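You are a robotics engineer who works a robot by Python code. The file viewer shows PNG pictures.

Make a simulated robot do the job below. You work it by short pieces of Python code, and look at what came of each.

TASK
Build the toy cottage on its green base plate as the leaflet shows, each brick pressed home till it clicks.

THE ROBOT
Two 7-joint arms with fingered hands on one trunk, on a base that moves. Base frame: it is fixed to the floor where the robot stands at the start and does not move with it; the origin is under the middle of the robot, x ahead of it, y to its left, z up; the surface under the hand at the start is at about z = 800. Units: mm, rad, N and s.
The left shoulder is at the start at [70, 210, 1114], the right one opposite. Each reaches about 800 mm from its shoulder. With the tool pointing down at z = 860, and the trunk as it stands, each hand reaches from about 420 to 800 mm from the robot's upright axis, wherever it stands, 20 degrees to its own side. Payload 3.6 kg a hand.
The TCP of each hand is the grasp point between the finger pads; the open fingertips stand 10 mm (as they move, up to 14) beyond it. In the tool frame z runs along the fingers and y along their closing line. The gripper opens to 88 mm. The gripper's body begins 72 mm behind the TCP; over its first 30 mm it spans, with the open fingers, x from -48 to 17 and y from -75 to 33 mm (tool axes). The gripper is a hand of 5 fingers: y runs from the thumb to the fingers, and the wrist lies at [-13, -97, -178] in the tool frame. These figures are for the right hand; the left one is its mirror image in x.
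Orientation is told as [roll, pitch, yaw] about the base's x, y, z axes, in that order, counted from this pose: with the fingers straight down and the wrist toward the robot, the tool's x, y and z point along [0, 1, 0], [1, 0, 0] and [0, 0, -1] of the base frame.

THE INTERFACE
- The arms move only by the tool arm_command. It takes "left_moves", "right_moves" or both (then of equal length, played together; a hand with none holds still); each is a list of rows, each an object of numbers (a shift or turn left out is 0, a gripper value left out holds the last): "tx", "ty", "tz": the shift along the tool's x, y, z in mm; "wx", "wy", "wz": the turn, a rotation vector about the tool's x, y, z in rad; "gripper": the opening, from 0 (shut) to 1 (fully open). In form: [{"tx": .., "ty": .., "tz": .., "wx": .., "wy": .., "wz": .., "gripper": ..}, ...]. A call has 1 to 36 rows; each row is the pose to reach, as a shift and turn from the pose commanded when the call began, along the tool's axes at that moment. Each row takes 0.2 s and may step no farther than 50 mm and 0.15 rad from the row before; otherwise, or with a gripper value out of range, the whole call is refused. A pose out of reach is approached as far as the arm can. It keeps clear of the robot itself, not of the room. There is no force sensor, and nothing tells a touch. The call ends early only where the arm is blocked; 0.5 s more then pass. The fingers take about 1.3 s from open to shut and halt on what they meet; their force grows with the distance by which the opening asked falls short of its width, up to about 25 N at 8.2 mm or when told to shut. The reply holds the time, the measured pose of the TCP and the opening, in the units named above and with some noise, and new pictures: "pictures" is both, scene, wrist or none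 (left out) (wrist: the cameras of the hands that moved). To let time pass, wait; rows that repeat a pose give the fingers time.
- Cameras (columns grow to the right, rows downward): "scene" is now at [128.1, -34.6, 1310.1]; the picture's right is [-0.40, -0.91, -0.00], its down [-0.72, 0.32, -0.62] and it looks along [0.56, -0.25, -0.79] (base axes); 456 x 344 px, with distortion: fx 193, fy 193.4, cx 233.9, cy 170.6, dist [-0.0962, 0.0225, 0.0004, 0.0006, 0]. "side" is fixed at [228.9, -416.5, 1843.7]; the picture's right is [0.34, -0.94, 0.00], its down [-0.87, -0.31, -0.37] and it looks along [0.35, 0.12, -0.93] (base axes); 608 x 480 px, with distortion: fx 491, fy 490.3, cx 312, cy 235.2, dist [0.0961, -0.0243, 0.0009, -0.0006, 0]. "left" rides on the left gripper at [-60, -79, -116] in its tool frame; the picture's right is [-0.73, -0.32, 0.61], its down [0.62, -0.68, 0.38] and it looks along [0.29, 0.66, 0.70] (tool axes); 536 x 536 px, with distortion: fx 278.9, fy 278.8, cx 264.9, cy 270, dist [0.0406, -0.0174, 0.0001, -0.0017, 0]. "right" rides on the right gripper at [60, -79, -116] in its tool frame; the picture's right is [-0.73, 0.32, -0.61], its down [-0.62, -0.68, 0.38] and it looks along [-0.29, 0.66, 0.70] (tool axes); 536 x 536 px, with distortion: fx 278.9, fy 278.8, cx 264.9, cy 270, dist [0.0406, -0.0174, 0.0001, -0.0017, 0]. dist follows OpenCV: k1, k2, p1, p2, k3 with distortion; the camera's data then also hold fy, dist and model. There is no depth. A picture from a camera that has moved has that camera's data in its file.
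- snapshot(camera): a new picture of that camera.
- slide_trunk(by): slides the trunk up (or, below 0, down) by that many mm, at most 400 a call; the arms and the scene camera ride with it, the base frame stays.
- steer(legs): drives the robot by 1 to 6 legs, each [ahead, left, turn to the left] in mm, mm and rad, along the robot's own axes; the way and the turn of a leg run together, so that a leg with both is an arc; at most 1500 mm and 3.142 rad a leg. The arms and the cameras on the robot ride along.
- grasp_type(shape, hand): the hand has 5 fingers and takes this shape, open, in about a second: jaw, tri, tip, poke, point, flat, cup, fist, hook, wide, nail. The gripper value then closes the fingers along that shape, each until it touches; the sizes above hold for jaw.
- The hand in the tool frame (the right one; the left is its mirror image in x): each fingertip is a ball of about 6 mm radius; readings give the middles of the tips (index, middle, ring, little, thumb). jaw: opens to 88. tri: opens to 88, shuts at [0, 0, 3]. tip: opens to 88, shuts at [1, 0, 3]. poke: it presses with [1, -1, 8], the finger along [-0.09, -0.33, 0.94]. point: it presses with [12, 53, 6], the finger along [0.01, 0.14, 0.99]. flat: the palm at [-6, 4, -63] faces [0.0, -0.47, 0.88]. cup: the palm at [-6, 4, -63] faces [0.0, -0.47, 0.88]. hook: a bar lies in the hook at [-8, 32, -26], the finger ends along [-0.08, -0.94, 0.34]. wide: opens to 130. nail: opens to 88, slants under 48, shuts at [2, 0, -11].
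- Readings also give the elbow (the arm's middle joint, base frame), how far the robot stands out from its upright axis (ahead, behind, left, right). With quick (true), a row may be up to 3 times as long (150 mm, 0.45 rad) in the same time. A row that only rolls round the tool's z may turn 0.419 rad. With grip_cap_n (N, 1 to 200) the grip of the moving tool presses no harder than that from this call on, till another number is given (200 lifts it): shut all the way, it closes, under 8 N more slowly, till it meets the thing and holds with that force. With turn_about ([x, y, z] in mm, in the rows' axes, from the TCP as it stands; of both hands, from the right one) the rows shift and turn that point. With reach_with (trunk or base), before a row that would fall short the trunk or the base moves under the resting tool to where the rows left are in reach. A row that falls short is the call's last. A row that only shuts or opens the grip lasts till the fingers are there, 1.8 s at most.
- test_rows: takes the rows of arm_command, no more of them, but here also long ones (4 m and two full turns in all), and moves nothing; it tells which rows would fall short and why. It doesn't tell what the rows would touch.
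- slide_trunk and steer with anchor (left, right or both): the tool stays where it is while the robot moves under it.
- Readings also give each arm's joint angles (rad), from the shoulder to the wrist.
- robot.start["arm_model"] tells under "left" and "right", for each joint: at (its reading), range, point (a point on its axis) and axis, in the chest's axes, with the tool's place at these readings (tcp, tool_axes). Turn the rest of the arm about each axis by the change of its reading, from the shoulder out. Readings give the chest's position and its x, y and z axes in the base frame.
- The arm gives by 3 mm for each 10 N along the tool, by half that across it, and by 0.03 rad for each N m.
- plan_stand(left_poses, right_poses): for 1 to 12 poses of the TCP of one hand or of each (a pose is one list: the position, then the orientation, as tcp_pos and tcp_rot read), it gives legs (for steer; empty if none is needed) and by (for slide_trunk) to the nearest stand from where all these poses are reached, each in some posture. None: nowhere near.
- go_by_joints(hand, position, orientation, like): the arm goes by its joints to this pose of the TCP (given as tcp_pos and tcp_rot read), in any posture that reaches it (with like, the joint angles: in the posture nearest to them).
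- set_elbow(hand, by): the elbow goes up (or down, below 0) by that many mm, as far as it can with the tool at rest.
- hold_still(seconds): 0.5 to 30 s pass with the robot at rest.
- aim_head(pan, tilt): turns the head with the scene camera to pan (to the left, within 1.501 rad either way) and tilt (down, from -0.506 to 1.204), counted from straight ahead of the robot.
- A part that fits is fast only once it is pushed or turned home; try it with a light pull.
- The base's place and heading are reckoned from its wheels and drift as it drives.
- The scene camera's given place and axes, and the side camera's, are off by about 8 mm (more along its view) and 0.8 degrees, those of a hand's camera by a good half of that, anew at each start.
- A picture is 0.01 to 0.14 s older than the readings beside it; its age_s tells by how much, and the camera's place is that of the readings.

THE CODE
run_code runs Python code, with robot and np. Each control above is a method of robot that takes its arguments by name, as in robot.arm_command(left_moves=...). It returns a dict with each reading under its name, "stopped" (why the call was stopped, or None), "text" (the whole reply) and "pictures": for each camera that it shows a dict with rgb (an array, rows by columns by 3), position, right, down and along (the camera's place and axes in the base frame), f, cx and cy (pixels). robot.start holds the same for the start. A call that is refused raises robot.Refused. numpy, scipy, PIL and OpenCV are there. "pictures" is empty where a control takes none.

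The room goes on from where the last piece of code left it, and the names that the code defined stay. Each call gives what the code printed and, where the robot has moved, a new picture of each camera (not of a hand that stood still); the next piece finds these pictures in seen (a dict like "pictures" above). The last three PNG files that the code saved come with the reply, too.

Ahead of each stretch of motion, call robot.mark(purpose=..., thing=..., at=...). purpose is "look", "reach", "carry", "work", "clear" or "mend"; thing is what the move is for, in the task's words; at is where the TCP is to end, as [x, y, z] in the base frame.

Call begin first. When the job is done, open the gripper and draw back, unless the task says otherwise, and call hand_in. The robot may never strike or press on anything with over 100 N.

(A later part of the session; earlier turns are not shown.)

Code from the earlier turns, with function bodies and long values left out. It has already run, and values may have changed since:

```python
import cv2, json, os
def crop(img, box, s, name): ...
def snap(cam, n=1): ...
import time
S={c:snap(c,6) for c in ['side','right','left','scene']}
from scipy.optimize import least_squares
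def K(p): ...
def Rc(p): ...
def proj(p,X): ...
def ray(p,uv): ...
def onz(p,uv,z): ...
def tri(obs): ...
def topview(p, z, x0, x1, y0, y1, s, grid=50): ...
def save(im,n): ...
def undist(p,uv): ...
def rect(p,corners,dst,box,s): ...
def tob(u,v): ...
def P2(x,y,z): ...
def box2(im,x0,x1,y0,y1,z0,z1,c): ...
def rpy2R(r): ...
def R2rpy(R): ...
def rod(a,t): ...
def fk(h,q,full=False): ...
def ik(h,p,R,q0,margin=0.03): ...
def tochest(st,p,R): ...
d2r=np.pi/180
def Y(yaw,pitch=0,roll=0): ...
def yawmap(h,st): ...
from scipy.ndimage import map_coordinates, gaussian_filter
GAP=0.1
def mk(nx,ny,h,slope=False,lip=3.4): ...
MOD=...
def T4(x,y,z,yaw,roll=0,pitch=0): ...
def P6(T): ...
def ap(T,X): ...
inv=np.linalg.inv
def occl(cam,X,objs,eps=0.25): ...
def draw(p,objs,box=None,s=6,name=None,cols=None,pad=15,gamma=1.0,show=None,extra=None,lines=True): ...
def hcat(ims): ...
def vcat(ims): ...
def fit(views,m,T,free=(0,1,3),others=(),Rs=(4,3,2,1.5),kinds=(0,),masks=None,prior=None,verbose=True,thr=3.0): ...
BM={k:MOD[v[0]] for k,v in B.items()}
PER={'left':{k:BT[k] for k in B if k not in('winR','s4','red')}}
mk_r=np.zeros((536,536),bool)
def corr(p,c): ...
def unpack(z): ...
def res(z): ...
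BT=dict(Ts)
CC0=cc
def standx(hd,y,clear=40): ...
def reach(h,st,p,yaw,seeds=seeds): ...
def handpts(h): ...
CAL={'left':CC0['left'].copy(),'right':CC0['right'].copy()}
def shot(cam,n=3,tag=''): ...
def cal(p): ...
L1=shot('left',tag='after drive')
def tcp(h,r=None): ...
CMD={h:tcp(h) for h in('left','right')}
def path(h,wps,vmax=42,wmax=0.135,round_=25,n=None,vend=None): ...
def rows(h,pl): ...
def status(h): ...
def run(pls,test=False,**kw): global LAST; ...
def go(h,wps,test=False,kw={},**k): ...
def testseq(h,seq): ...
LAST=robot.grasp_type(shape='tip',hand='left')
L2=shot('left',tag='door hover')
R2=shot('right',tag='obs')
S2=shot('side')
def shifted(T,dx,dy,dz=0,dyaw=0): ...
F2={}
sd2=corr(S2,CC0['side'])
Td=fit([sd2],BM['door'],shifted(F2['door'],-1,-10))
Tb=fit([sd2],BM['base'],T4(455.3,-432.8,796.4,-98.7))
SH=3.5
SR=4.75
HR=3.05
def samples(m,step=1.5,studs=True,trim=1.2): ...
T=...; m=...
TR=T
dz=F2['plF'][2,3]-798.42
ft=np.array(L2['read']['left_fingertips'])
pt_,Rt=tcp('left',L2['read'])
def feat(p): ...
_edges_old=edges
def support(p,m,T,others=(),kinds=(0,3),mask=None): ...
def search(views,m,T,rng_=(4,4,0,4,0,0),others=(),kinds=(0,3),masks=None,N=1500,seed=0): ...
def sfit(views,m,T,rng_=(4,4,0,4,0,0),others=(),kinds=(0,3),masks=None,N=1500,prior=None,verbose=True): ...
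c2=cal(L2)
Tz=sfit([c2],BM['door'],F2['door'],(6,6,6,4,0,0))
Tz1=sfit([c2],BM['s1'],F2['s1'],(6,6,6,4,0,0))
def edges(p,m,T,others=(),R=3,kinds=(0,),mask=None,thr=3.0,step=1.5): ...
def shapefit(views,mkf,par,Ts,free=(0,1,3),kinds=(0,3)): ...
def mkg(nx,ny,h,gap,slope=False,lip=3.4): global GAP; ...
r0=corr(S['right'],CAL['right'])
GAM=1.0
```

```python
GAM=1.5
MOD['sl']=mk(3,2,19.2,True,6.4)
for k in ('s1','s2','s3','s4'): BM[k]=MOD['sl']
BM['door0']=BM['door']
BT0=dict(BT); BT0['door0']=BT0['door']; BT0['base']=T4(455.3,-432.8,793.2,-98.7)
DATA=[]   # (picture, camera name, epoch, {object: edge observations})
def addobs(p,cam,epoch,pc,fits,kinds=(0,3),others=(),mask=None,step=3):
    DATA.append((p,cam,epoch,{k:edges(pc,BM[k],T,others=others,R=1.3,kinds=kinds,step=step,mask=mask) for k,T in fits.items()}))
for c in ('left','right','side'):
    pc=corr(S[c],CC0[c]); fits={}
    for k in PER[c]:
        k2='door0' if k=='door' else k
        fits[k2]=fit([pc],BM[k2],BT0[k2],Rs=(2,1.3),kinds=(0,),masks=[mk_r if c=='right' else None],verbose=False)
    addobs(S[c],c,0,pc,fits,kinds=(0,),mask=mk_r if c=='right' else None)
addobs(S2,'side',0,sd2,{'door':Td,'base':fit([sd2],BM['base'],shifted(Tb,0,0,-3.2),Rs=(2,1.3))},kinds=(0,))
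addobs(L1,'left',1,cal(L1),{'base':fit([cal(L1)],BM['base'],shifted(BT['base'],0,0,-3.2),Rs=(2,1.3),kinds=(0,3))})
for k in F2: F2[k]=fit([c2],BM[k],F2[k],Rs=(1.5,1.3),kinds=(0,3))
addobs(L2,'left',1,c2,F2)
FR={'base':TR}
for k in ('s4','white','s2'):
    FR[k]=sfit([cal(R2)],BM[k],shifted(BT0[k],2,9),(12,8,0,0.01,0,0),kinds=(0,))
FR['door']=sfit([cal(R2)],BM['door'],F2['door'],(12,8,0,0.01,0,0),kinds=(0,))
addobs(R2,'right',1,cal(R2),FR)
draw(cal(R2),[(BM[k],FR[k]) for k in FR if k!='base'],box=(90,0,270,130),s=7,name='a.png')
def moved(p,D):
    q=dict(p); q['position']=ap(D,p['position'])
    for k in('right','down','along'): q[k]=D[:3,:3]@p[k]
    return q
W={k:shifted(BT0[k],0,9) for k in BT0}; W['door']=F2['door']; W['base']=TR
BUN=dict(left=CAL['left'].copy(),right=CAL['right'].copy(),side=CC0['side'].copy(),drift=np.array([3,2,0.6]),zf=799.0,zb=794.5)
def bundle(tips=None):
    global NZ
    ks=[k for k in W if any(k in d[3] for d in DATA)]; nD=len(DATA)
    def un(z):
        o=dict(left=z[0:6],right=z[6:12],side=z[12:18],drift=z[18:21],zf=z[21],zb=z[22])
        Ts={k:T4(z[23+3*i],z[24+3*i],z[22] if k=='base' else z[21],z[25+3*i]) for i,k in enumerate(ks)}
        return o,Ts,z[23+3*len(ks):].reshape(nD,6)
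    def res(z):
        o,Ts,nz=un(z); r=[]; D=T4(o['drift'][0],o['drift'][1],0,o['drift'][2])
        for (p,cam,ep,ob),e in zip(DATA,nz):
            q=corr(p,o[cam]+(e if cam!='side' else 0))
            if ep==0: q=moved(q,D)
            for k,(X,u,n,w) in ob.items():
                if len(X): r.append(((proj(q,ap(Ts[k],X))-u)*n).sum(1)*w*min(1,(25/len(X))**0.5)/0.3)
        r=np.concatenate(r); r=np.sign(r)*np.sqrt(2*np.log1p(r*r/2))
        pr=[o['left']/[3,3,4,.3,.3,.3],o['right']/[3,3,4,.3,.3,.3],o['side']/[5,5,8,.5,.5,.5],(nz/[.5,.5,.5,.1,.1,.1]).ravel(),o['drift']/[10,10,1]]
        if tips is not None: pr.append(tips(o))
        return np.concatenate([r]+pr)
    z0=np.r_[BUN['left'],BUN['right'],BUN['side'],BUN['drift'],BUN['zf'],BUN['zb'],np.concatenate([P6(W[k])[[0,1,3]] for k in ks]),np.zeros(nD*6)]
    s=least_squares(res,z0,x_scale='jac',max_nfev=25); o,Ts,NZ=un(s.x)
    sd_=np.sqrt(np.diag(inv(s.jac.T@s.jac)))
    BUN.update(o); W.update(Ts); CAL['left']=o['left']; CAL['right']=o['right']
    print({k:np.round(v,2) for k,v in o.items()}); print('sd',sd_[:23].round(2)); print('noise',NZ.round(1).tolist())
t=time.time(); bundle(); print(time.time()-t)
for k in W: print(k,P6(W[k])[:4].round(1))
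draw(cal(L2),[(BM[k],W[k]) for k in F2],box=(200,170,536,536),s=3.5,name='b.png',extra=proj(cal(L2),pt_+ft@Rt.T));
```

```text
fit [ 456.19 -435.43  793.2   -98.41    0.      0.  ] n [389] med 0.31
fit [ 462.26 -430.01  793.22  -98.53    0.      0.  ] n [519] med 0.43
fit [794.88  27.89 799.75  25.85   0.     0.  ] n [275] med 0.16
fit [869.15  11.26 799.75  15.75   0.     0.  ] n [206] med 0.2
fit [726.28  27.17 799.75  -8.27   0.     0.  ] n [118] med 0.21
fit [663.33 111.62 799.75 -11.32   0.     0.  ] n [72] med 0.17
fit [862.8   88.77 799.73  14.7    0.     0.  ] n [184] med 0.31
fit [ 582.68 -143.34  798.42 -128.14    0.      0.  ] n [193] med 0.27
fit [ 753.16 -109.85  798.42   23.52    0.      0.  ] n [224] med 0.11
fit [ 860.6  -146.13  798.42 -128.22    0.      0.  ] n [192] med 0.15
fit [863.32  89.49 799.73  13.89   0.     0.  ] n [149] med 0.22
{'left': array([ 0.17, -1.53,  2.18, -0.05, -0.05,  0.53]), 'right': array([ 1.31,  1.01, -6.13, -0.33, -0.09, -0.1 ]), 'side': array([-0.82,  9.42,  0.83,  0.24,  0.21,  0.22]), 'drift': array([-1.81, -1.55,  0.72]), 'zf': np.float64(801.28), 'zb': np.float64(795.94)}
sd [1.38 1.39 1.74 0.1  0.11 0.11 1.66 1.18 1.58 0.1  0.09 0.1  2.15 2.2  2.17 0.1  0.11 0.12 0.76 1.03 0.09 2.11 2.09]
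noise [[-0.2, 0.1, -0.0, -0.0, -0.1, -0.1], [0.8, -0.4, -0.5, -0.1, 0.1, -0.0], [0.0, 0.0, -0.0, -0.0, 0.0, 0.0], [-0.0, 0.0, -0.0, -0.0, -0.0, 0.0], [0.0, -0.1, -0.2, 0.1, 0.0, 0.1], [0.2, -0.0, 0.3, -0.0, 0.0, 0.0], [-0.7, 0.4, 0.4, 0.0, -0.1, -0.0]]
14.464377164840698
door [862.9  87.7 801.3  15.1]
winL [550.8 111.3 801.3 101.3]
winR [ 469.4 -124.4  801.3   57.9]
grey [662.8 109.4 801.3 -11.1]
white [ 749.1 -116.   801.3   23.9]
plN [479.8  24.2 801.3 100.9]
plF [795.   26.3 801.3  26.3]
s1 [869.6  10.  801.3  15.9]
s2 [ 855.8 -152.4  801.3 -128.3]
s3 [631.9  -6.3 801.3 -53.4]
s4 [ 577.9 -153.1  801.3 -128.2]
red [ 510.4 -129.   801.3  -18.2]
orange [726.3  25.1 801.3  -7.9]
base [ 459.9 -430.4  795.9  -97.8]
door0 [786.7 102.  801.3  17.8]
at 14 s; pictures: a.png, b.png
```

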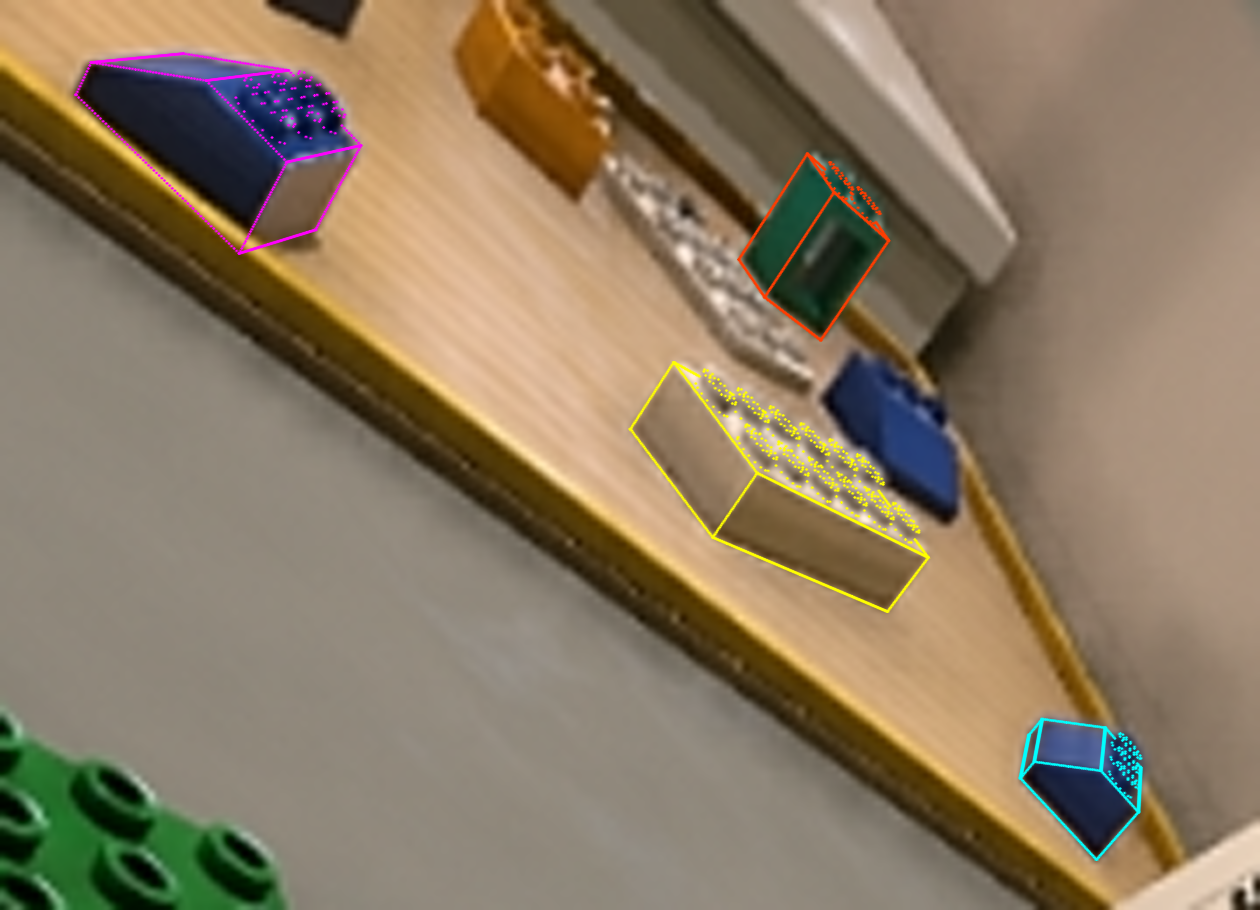

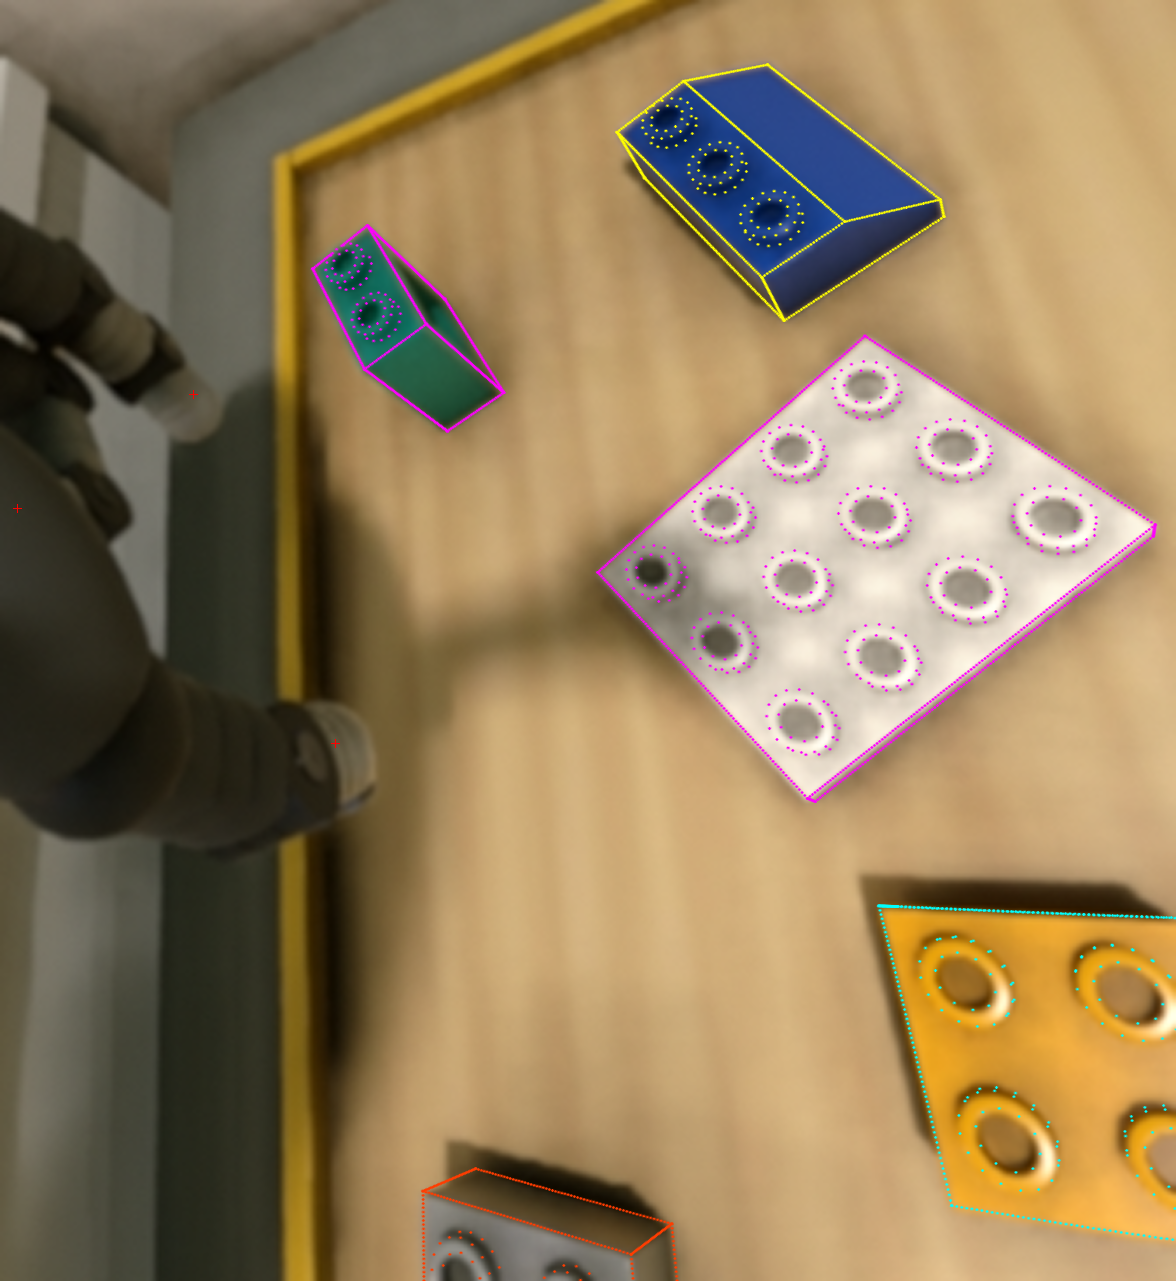

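```python
def sync(h='left'): CMD[h]=tcp(h)
sync()
robot.mark(purpose='reach',thing='green door',at=[863,88,829])
wps=[((860,88,868),Y(16)),((863,88,829),Y(16))]
r=go('left',wps,test=True)
if 'every row' in r['text']:
    go('left',wps,vmax=30,round_=15)
    L3=shot('left',tag='door open'); c3=cal(L3)
    def tipspx(p,h='left'):
        a,R=tcp(h,p['read']); return proj(cal(p),a+np.array(p['read'][h+'_fingertips'])@R.T)
    draw(c3,[(BM[k],W[k]) for k in('door','s1','plF')],box=(180,220,400,440),s=5,name='a.png',extra=tipspx(L3))
    print(LAST['left_fingertips'])
```

```text
4 rows: every row is in reach
left fingertips at the last pose, as now bent (base frame): [[891.0, 97.0, 828.0], [856.0, 94.0, 870.0], [849.0, 106.0, 877.0], [845.0, 116.0, 882.0], [829.0, 79.0, 828.0]]
left at [860.8  90.2 832.9] rpy [ 0.   -0.06 15.93] err [-2.2  2.2  3.9] [ 0.02 -0.06 -0.07] open 52.3 q [ 1.85  1.57 -2.23  1.06  1.29 -0.72  0.8 ] chest z 1112.0 t 16.4
[[-0.1, 32.2, 3.1], [6.5, -3.5, -40.0], [20.4, -5.9, -46.1], [30.6, -7.2, -51.2], [-0.5, -32.4, 2.0]]
at 16 s; pictures: scene, left, side, a.png
```

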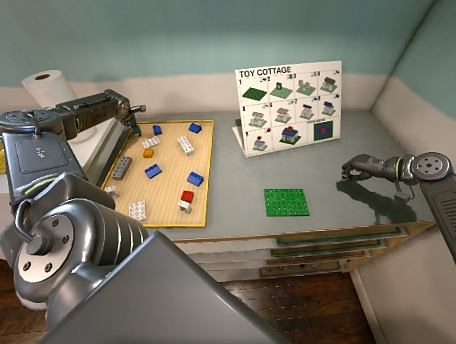

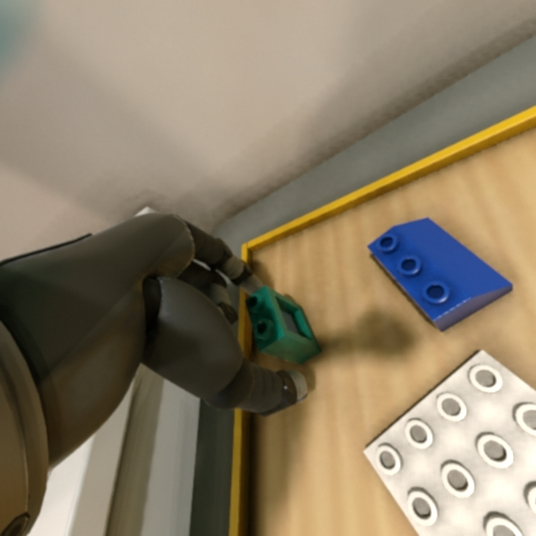

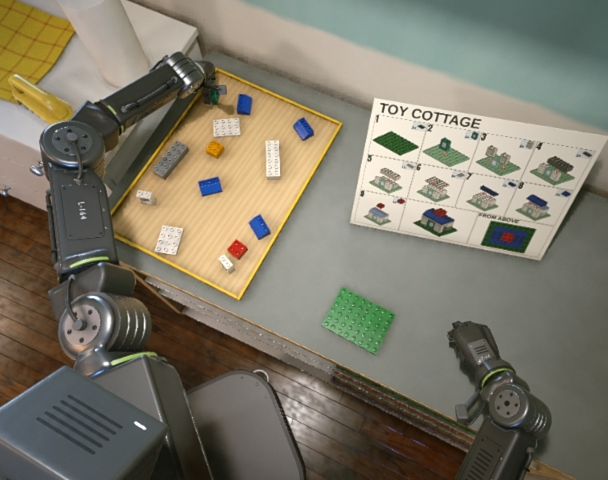

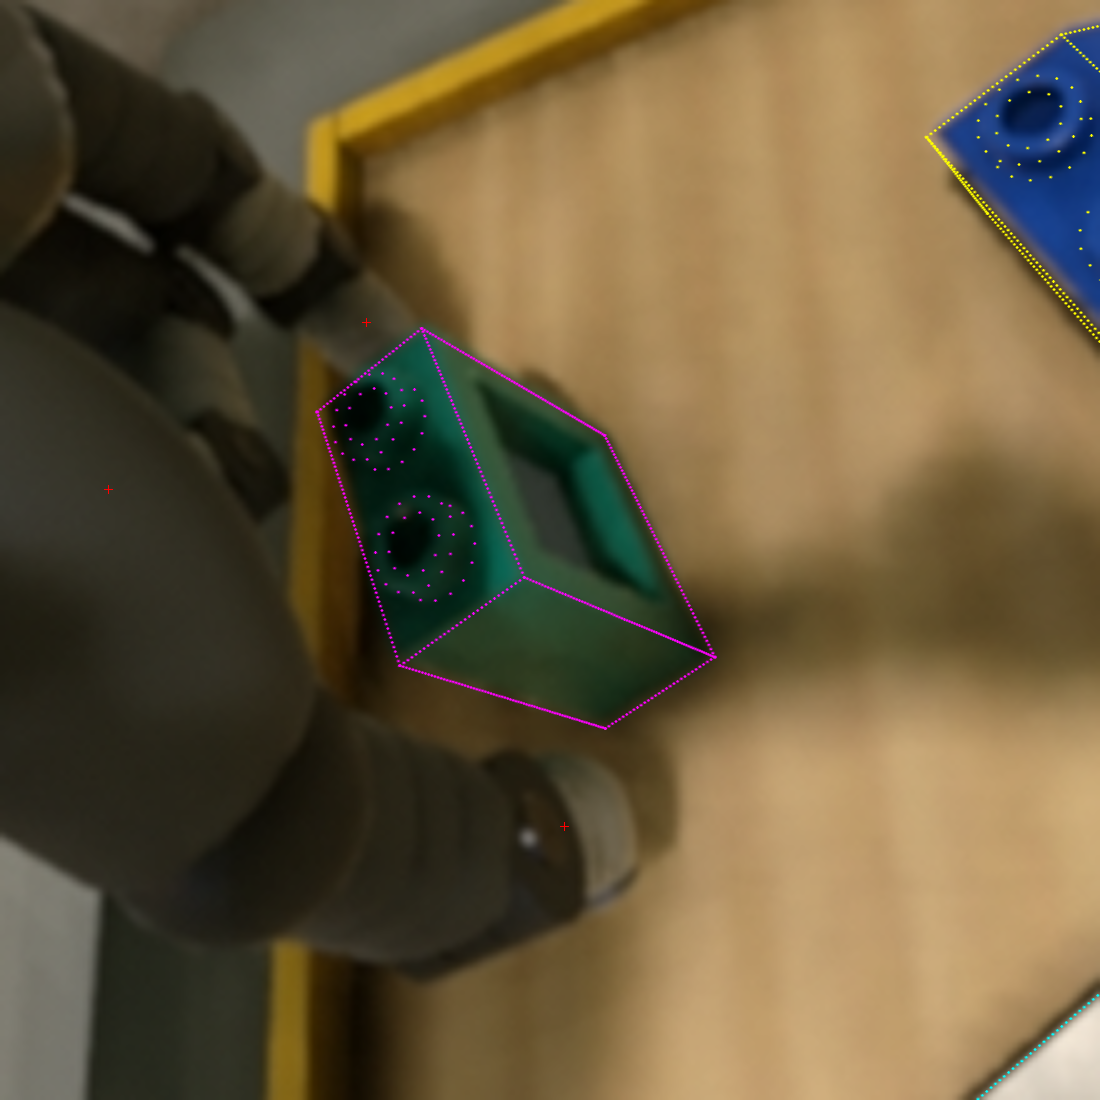

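```python
def polymask(*polys):
    m=np.zeros((536,536),np.uint8)
    for P in polys: cv2.fillPoly(m,[np.array(P,np.int32)],1)
    return m>0
def Ttool(p,h='left'):
    # tool pose from the picture's own camera data
    T=np.eye(4); T[:3,3],T[:3,:3]=tcp(h,p['read']); return T
print(L3['position'],seen['left']['position'],L3['age_s'])
F3={}
F3['door']=fit([c3],BM['door'],W['door'],Rs=(2,1.5,1.3),kinds=(0,),masks=[polymask([(238,282),(262,282),(246,300)])])
fit([c3],BM['door'],W['door'],free=range(6),Rs=(2,1.5,1.3),kinds=(0,))
for k in('s1','plF'): F3[k]=fit([c3],BM[k],W[k],Rs=(2,1.5,1.3),kinds=(0,3))
addobs(L3,'left',1,c3,{k:F3[k] for k in('s1','plF')}); addobs(L3,'left',1,c3,{'door':F3['door']},kinds=(0,)); DATA[-2][3].update(DATA.pop()[3])
bundle()
print(P6(W['door']).round(1), ap(inv(Ttool(L3)),ap(W['door'],[[0,0,25],[16,0,25],[-16,0,25]])).round(1))
save(hcat([draw(cal(L3),[(BM['door'],W['door'])],s=700,pad=10,gamma=0.6),draw(cal(L3),[(BM['door'],W['door'])],s=700,pad=10,gamma=0.6,lines=False)]),'a.png')
```

```text
[801.1  10.9 948.3] [801.1  10.9 948.3] 0.033
fit [863.3   87.48 801.28  13.36   0.     0.  ] n [153] med 0.18
fit [863.33  87.75 800.77  13.29   0.09   0.5 ] n [155] med 0.14
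fit [869.82   9.2  801.28  15.85   0.     0.  ] n [225] med 0.2
fit [795.08  25.72 801.28  26.16   0.     0.  ] n [148] med 0.15
{'left': array([ 0.55, -1.92,  1.64, -0.1 ,  0.05,  0.51]), 'right': array([ 1.79,  1.08, -6.53, -0.31, -0.1 , -0.12]), 'side': array([-0.65, 10.06,  0.39,  0.2 ,  0.2 ,  0.2 ]), 'drift': array([-1.65, -1.7 ,  0.71]), 'zf': np.float64(801.92), 'zb': np.float64(796.52)}
sd [1.35 1.34 1.72 0.09 0.09 0.1  1.64 1.17 1.56 0.1  0.09 0.1  2.14 2.15 2.15 0.09 0.11 0.12 0.71 1.   0.09 2.08 2.07]
noise [[-0.2, 0.1, -0.2, -0.0, -0.1, -0.1], [0.7, -0.4, -0.5, -0.1, 0.1, -0.0], [-0.0, -0.0, -0.0, 0.0, -0.0, -0.0], [0.0, 0.0, 0.0, -0.0, 0.0, -0.0], [0.0, -0.1, -0.2, 0.1, 0.0, 0.1], [0.1, -0.3, -0.0, -0.1, -0.0, 0.0], [-0.7, 0.4, 0.4, 0.0, -0.1, -0.0], [0.0, 0.3, 0.5, -0.0, 0.1, 0.0]]
[863.4  87.1 801.9  14.2   0.    0. ] [[ -3.7   1.6   6. ]
 [ -4.2  17.6   6. ]
 [ -3.2 -14.4   6. ]]
at 16 s; pictures: a.png
```

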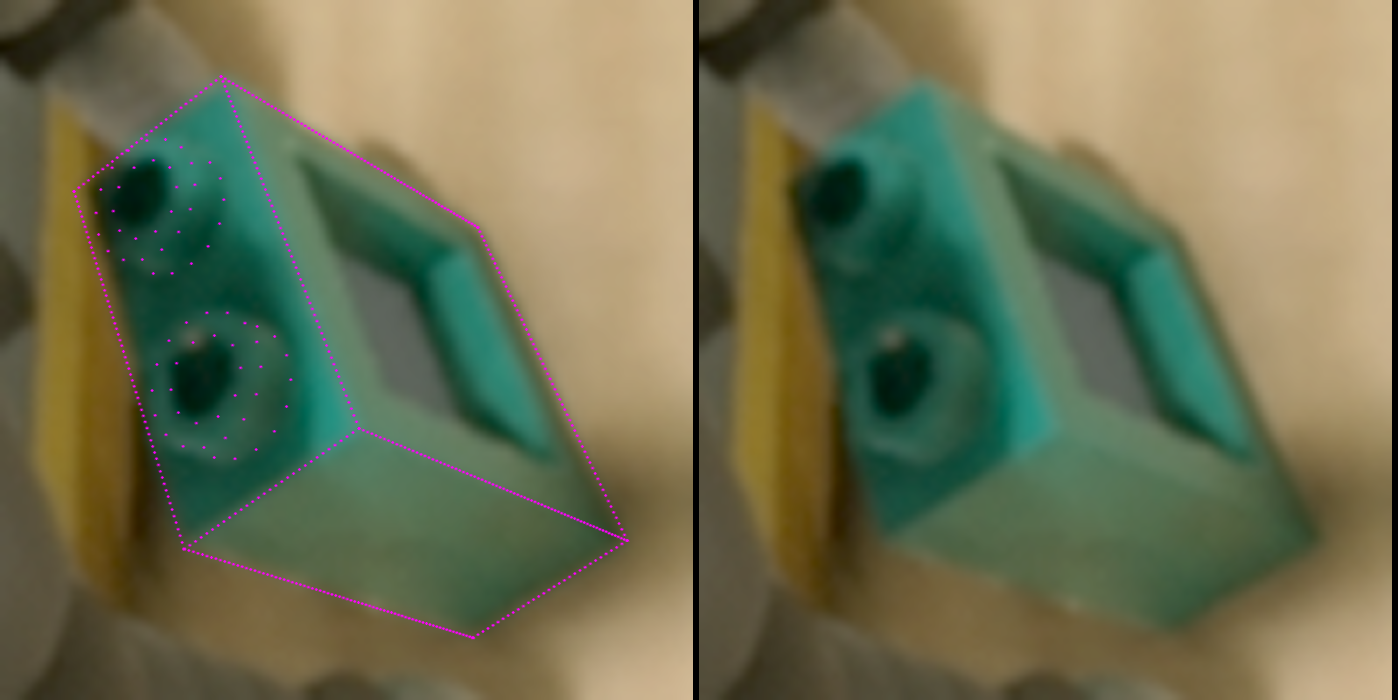

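```python
def rel(h,d=(0,0,0),yaw=0,R=None):
    p,Rr=CMD[h]; return p+np.array(d,float),(rod([0,0,1],yaw*d2r) if R is None else R)@Rr
Tt=Ttool(L3); d=Tt[:3,:3]@np.array([-3.4,1.6,3.0])
p1,R1=rel('left',d,-1.9)
run({'left':[(p1,R1,44/88),(p1,R1,40/88),(p1,R1,0.0)]})
print(LAST['left_fingertips'])
L4=shot('left',tag='door closed'); c4=cal(L4)
draw(c4,[(BM[k],W[k]) for k in('door','s1','plF')],box=(180,220,400,440),s=5,name='a.png',extra=tipspx(L4),gamma=0.7);
```

```text
left at [862.7  86.9 828.8] rpy [ 0.    0.   14.44] err [-2.8  1.7  2.8] [0.   0.   0.34] open 22.3 q [ 1.83  1.55 -2.24  1.03  1.34 -0.69  0.75] chest z 1112.0 t 19.0
[[-1.1, 18.6, 2.7], [6.6, -3.4, -44.8], [20.0, -5.7, -51.2], [29.4, -7.5, -56.2], [0.0, -17.6, 1.5]]
at 19 s; pictures: scene, left, side, a.png
```

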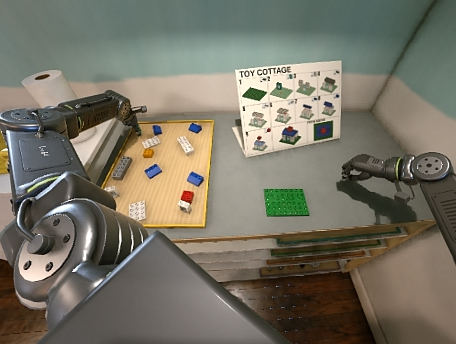

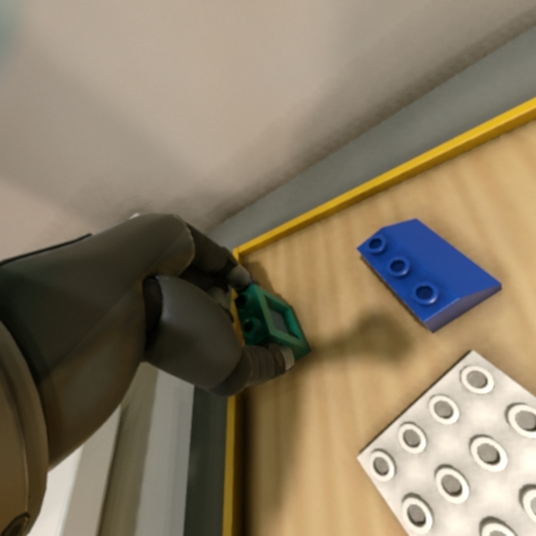

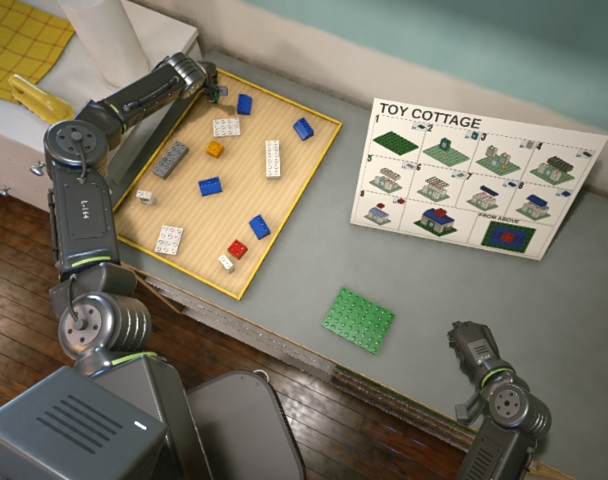

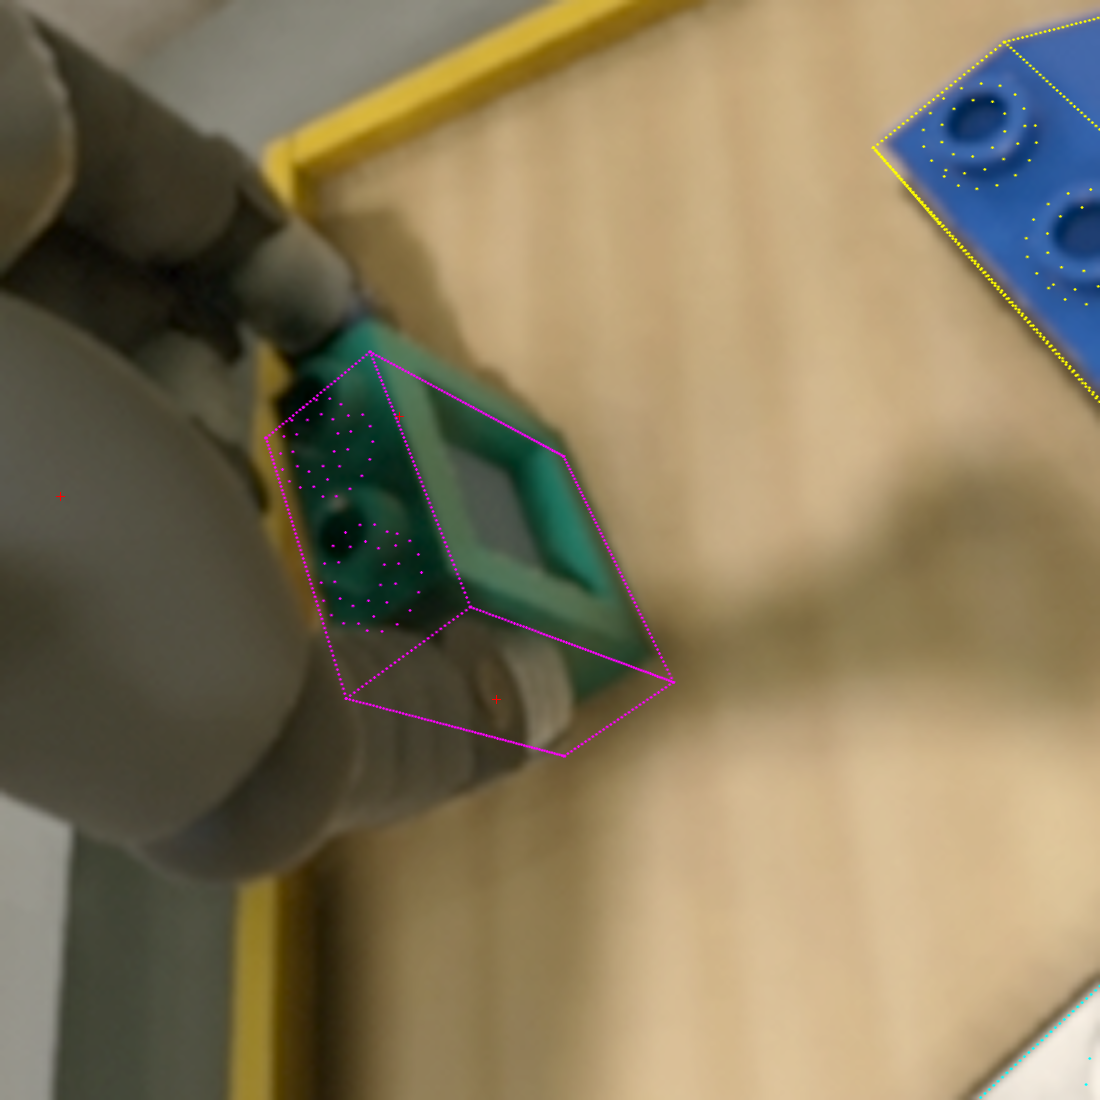

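```python
mk4=polymask([(180,300),(243,345),(268,346),(284,346),(296,356),(294,372),(250,400),(180,400)],[(200,230),(254,278),(250,284),(236,292),(200,300)])
T0=W['door'].copy(); T0[:3,3]+=W['door'][:3,0]*4
Tg=sfit([c4],BM['door'],T0,(4,4,3,8,6,6),kinds=(0,),masks=[mk4],N=6000)
print(P6(inv(Ttool(L4)@np.diag([1,-1,-1,1]))@Tg).round(1), ap(inv(Ttool(L4)),ap(Tg,[[0,0,25],[16,0,25],[-16,0,25]])).round(1))
save(hcat([draw(c4,[(BM['door'],Tg)],s=700,pad=22,gamma=0.5,extra=tipspx(L4)),draw(c4,[(BM['door'],Tg)],s=700,pad=22,gamma=0.5,lines=False)]),'a.png')
R4=shot('right'); S4=shot('side')
save(hcat([draw(cal(R4),[(BM['door'],Tg)],s=700,pad=25,gamma=0.6,lines=False),draw(corr(S4,CC0['side']),[(BM['door'],Td)],s=700,pad=20,gamma=0.6,lines=False)]),'b.png')
```

```text
fit [867.19  87.53 801.35  11.39  -0.35   1.31] n [117] med 0.13
[ -0.5  -4.5 -27.5 -93.   -0.3   1.3] [[ -0.4   5.1   2.5]
 [ -1.2  21.1   2.8]
 [  0.5 -10.9   2.1]]
at 19 s; pictures: a.png, b.png
```

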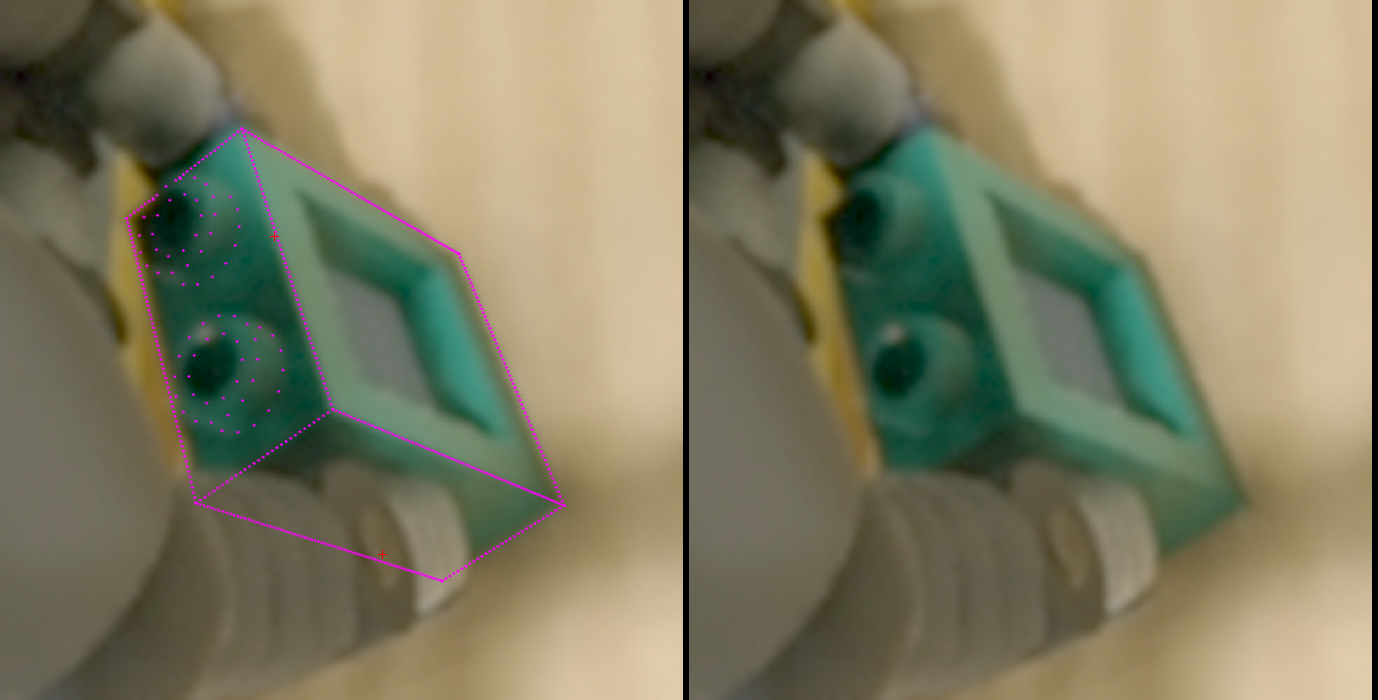

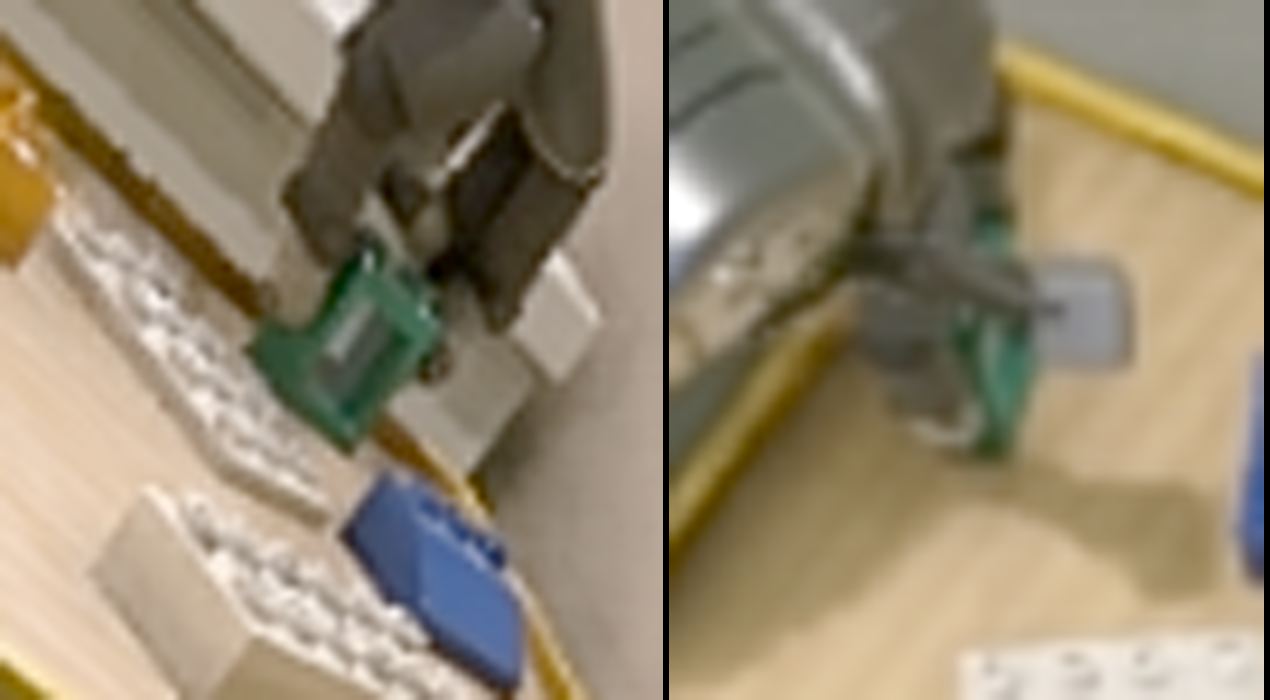

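```python
p1,R1=CMD['left']
run({'left':[(p1,R1,0.0)]*2},grip_cap_n=6)
print(LAST['left_fingertips'])
L5=shot('left'); c5=cal(L5); R5=shot('right')
Tg=sfit([c5],BM['door'],Tg,(4,4,3,8,6,6),kinds=(0,),masks=[mk4],N=4000)
print(ap(inv(Ttool(L5)),ap(Tg,[[0,0,25],[16,0,25],[-16,0,25]])).round(1))
save(hcat([draw(c5,[(BM['door'],Tg)],s=700,pad=22,gamma=0.5,extra=tipspx(L5)),draw(cal(R5),[(BM['door'],Tg)],s=700,pad=25,gamma=0.6,lines=False)]),'a.png')
```

```text
left at [862.7  86.9 828.8] rpy [ 0.    0.   14.44] err [-2.8  1.7  2.8] [0.   0.   0.34] open 24.0 q [ 1.83  1.55 -2.24  1.03  1.34 -0.69  0.75] chest z 1112.0 t 20.1
[[0.8, 18.8, 3.9], [6.7, -1.9, -49.4], [21.2, -4.1, -54.9], [30.7, -5.2, -59.1], [-0.9, -20.1, 3.2]]
fit [866.71  87.4  801.32  14.51  -0.51   1.16] n [120] med 0.11
[[ -0.3   4.5   2.5]
 [ -0.3  20.5   2.8]
 [ -0.3 -11.5   2.2]]
at 20 s; pictures: scene, side, a.png
```

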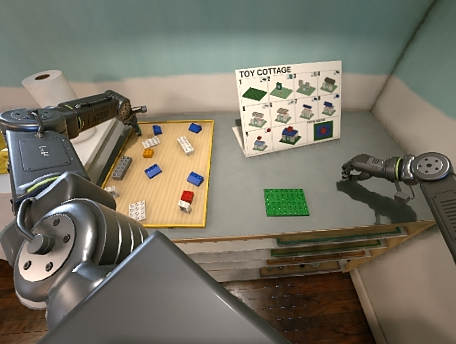

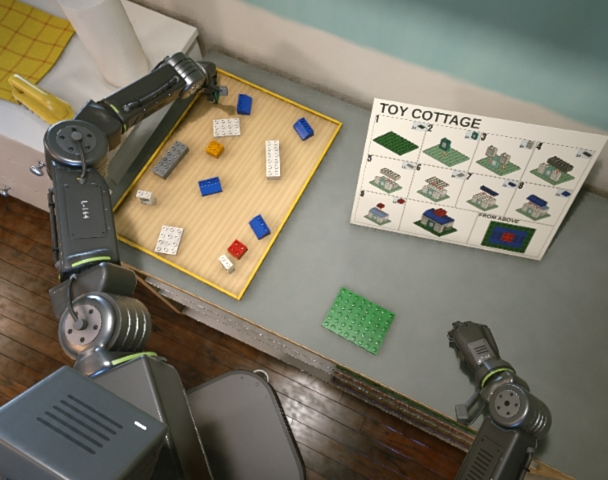

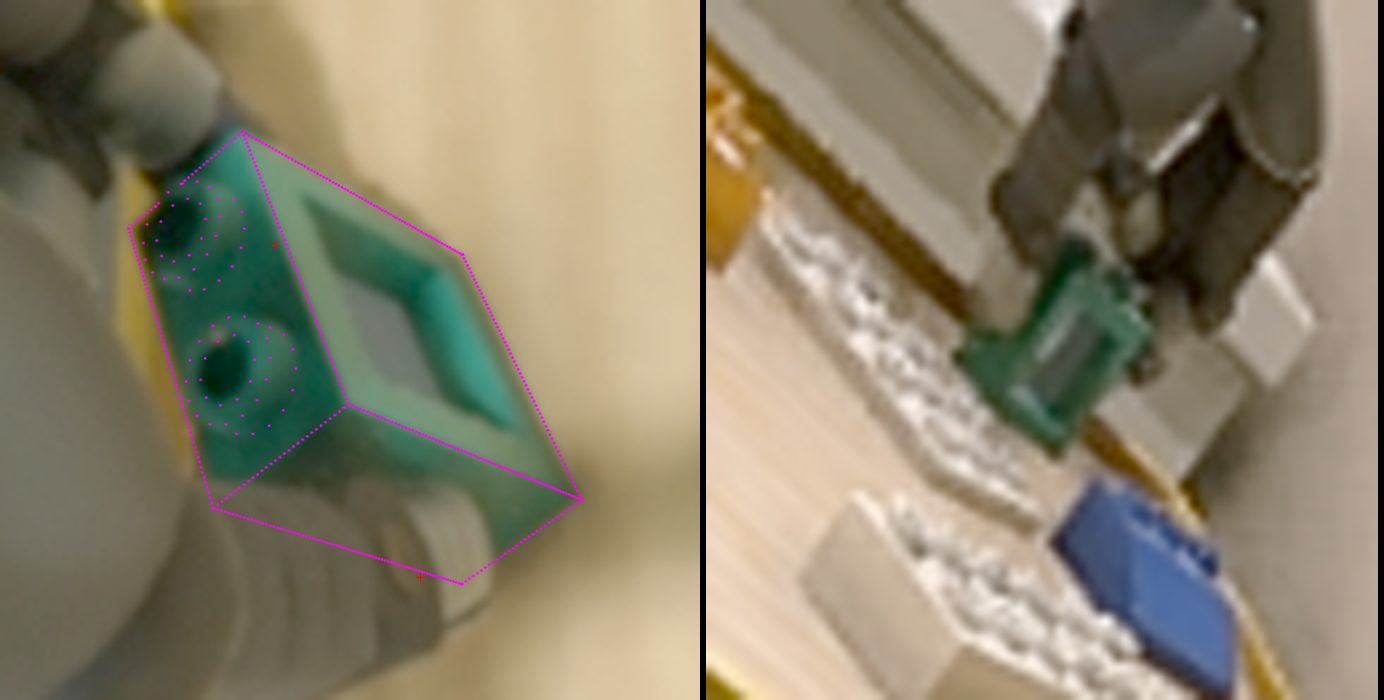

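```python
R5=shot('right',8); cr5=cal(R5)
Tr=fit([cr5],BM['door'],Tg,free=(0,1,2),prior=(3,3,3,1,1,1),Rs=(2,1.5,1.2))
off=Tr[:3,3]-Tg[:3,3]
a,Rr=tcp('left'); ftw=a+np.array(LAST['left_fingertips'])@Rr.T+off
def ring(p,c,r=6):
    d=c-p['position']; d/=np.linalg.norm(d); e1=np.cross(d,[0,0,1]); e1/=np.linalg.norm(e1); e2=np.cross(d,e1)
    return proj(p,[c+r*(np.cos(t)*e1+np.sin(t)*e2) for t in np.arange(10)*np.pi/5])
ex_=np.r_[ring(cr5,ftw[0]),ring(cr5,ftw[4]),ring(cr5,ap(Tr,[22,0,24]))[:0]]
save(hcat([draw(cr5,[(BM['door'],Tr)],s=750,pad=12,gamma=0.6,extra=ex_),draw(cr5,[(BM['door'],Tr)],s=750,pad=12,gamma=0.6,lines=False,extra=ring(cr5,ap(Tr,[22,0,24])))]),'a.png')
print(ap(inv(Tr),ftw).round(1))
```

```text
fit [858.2   77.59 805.59  14.51  -0.51   1.16] n [135] med 0.27
[[ 14.3   1.1  23.9]
 [ -7.5   6.5  76.8]
 [ -9.7  21.   82.4]
 [-10.9  30.5  86.7]
 [-24.6  -0.6  23.8]]
at 20 s; pictures: a.png
```

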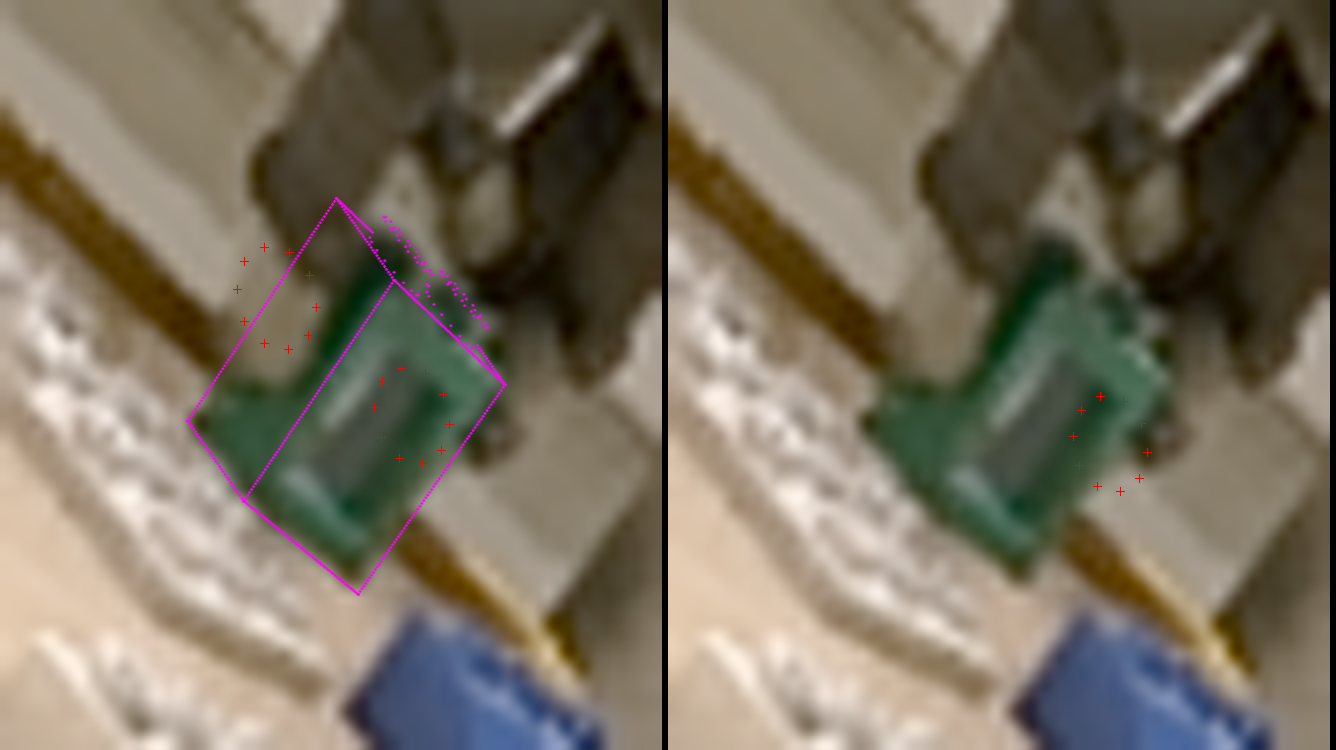

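```python
def Tcur(h='left'):
    T=np.eye(4); T[:3,3],T[:3,:3]=tcp(h); return T
HOLD=inv(Ttool(L5))@Tg      # brick in tool frame
SLOT={'door':T4(0,-24,6.4,0),'winL':T4(-32,-24,6.4,0),'winR':T4(32,-24,6.4,0),'grey':T4(0,16,6.4,0),'white':T4(0,16,25.6,0)}
def toolfor(Tb,up=0,hold=None):
    T=Tb@inv(HOLD if hold is None else hold); return T[:3,3]+[0,0,up],T[:3,:3]
OFF=np.array([-2.8,1.7,2.8])
CMD['left']=(CMD['left'][0]+OFF,CMD['left'][1])
pt_,Rt=toolfor(W['base']@SLOT['door'],14); print(pt_,R2rpy(Rt)/d2r)
robot.mark(purpose='carry',thing='green door to the front row of the cottage',at=[float(v) for v in pt_-[0,0,14]])
p0=CMD['left'][0]
wps=[(p0+[-5,-3,55],Y(14.4)),((650,-190,895),Y(-42)),(pt_+[10,15,40],Y(-95)),(pt_,Rt)]
r=go('left',wps,test=True)
if 'every row' in r['text']:
    go('left',wps,kw=dict(grip_cap_n=15)); print(LAST['left_fingertips'],LAST['right_tcp_pos'])
```

```text
[ 437.04166883 -423.16483209  844.31782097] [  0.5095898   -1.15785792 -97.89624774]
19 rows: every row is in reach
left fingertips at the last pose, as now bent (base frame): [[435.0, -444.0, 838.0], [444.0, -423.0, 891.0], [458.0, -423.0, 897.0], [468.0, -423.0, 901.0], [439.0, -405.0, 838.0]]
left at [ 435.9 -426.1  843.2] rpy [  0.4   -1.09 -97.8 ] err [-1.1 -2.9 -1.1] [0.08 0.1  0.09] open 22.0 q [ 1.67  0.92 -2.    2.16  1.07 -0.64  0.55] chest z 1109.0 t 24.9
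[[0.8, 19.2, 2.8], [6.8, -2.2, -50.6], [21.1, -2.7, -54.7], [31.0, -3.7, -58.8], [1.9, -18.8, 2.5]] [472.1, -615.2, 868.7]
at 25 s; pictures: scene, left, side
```

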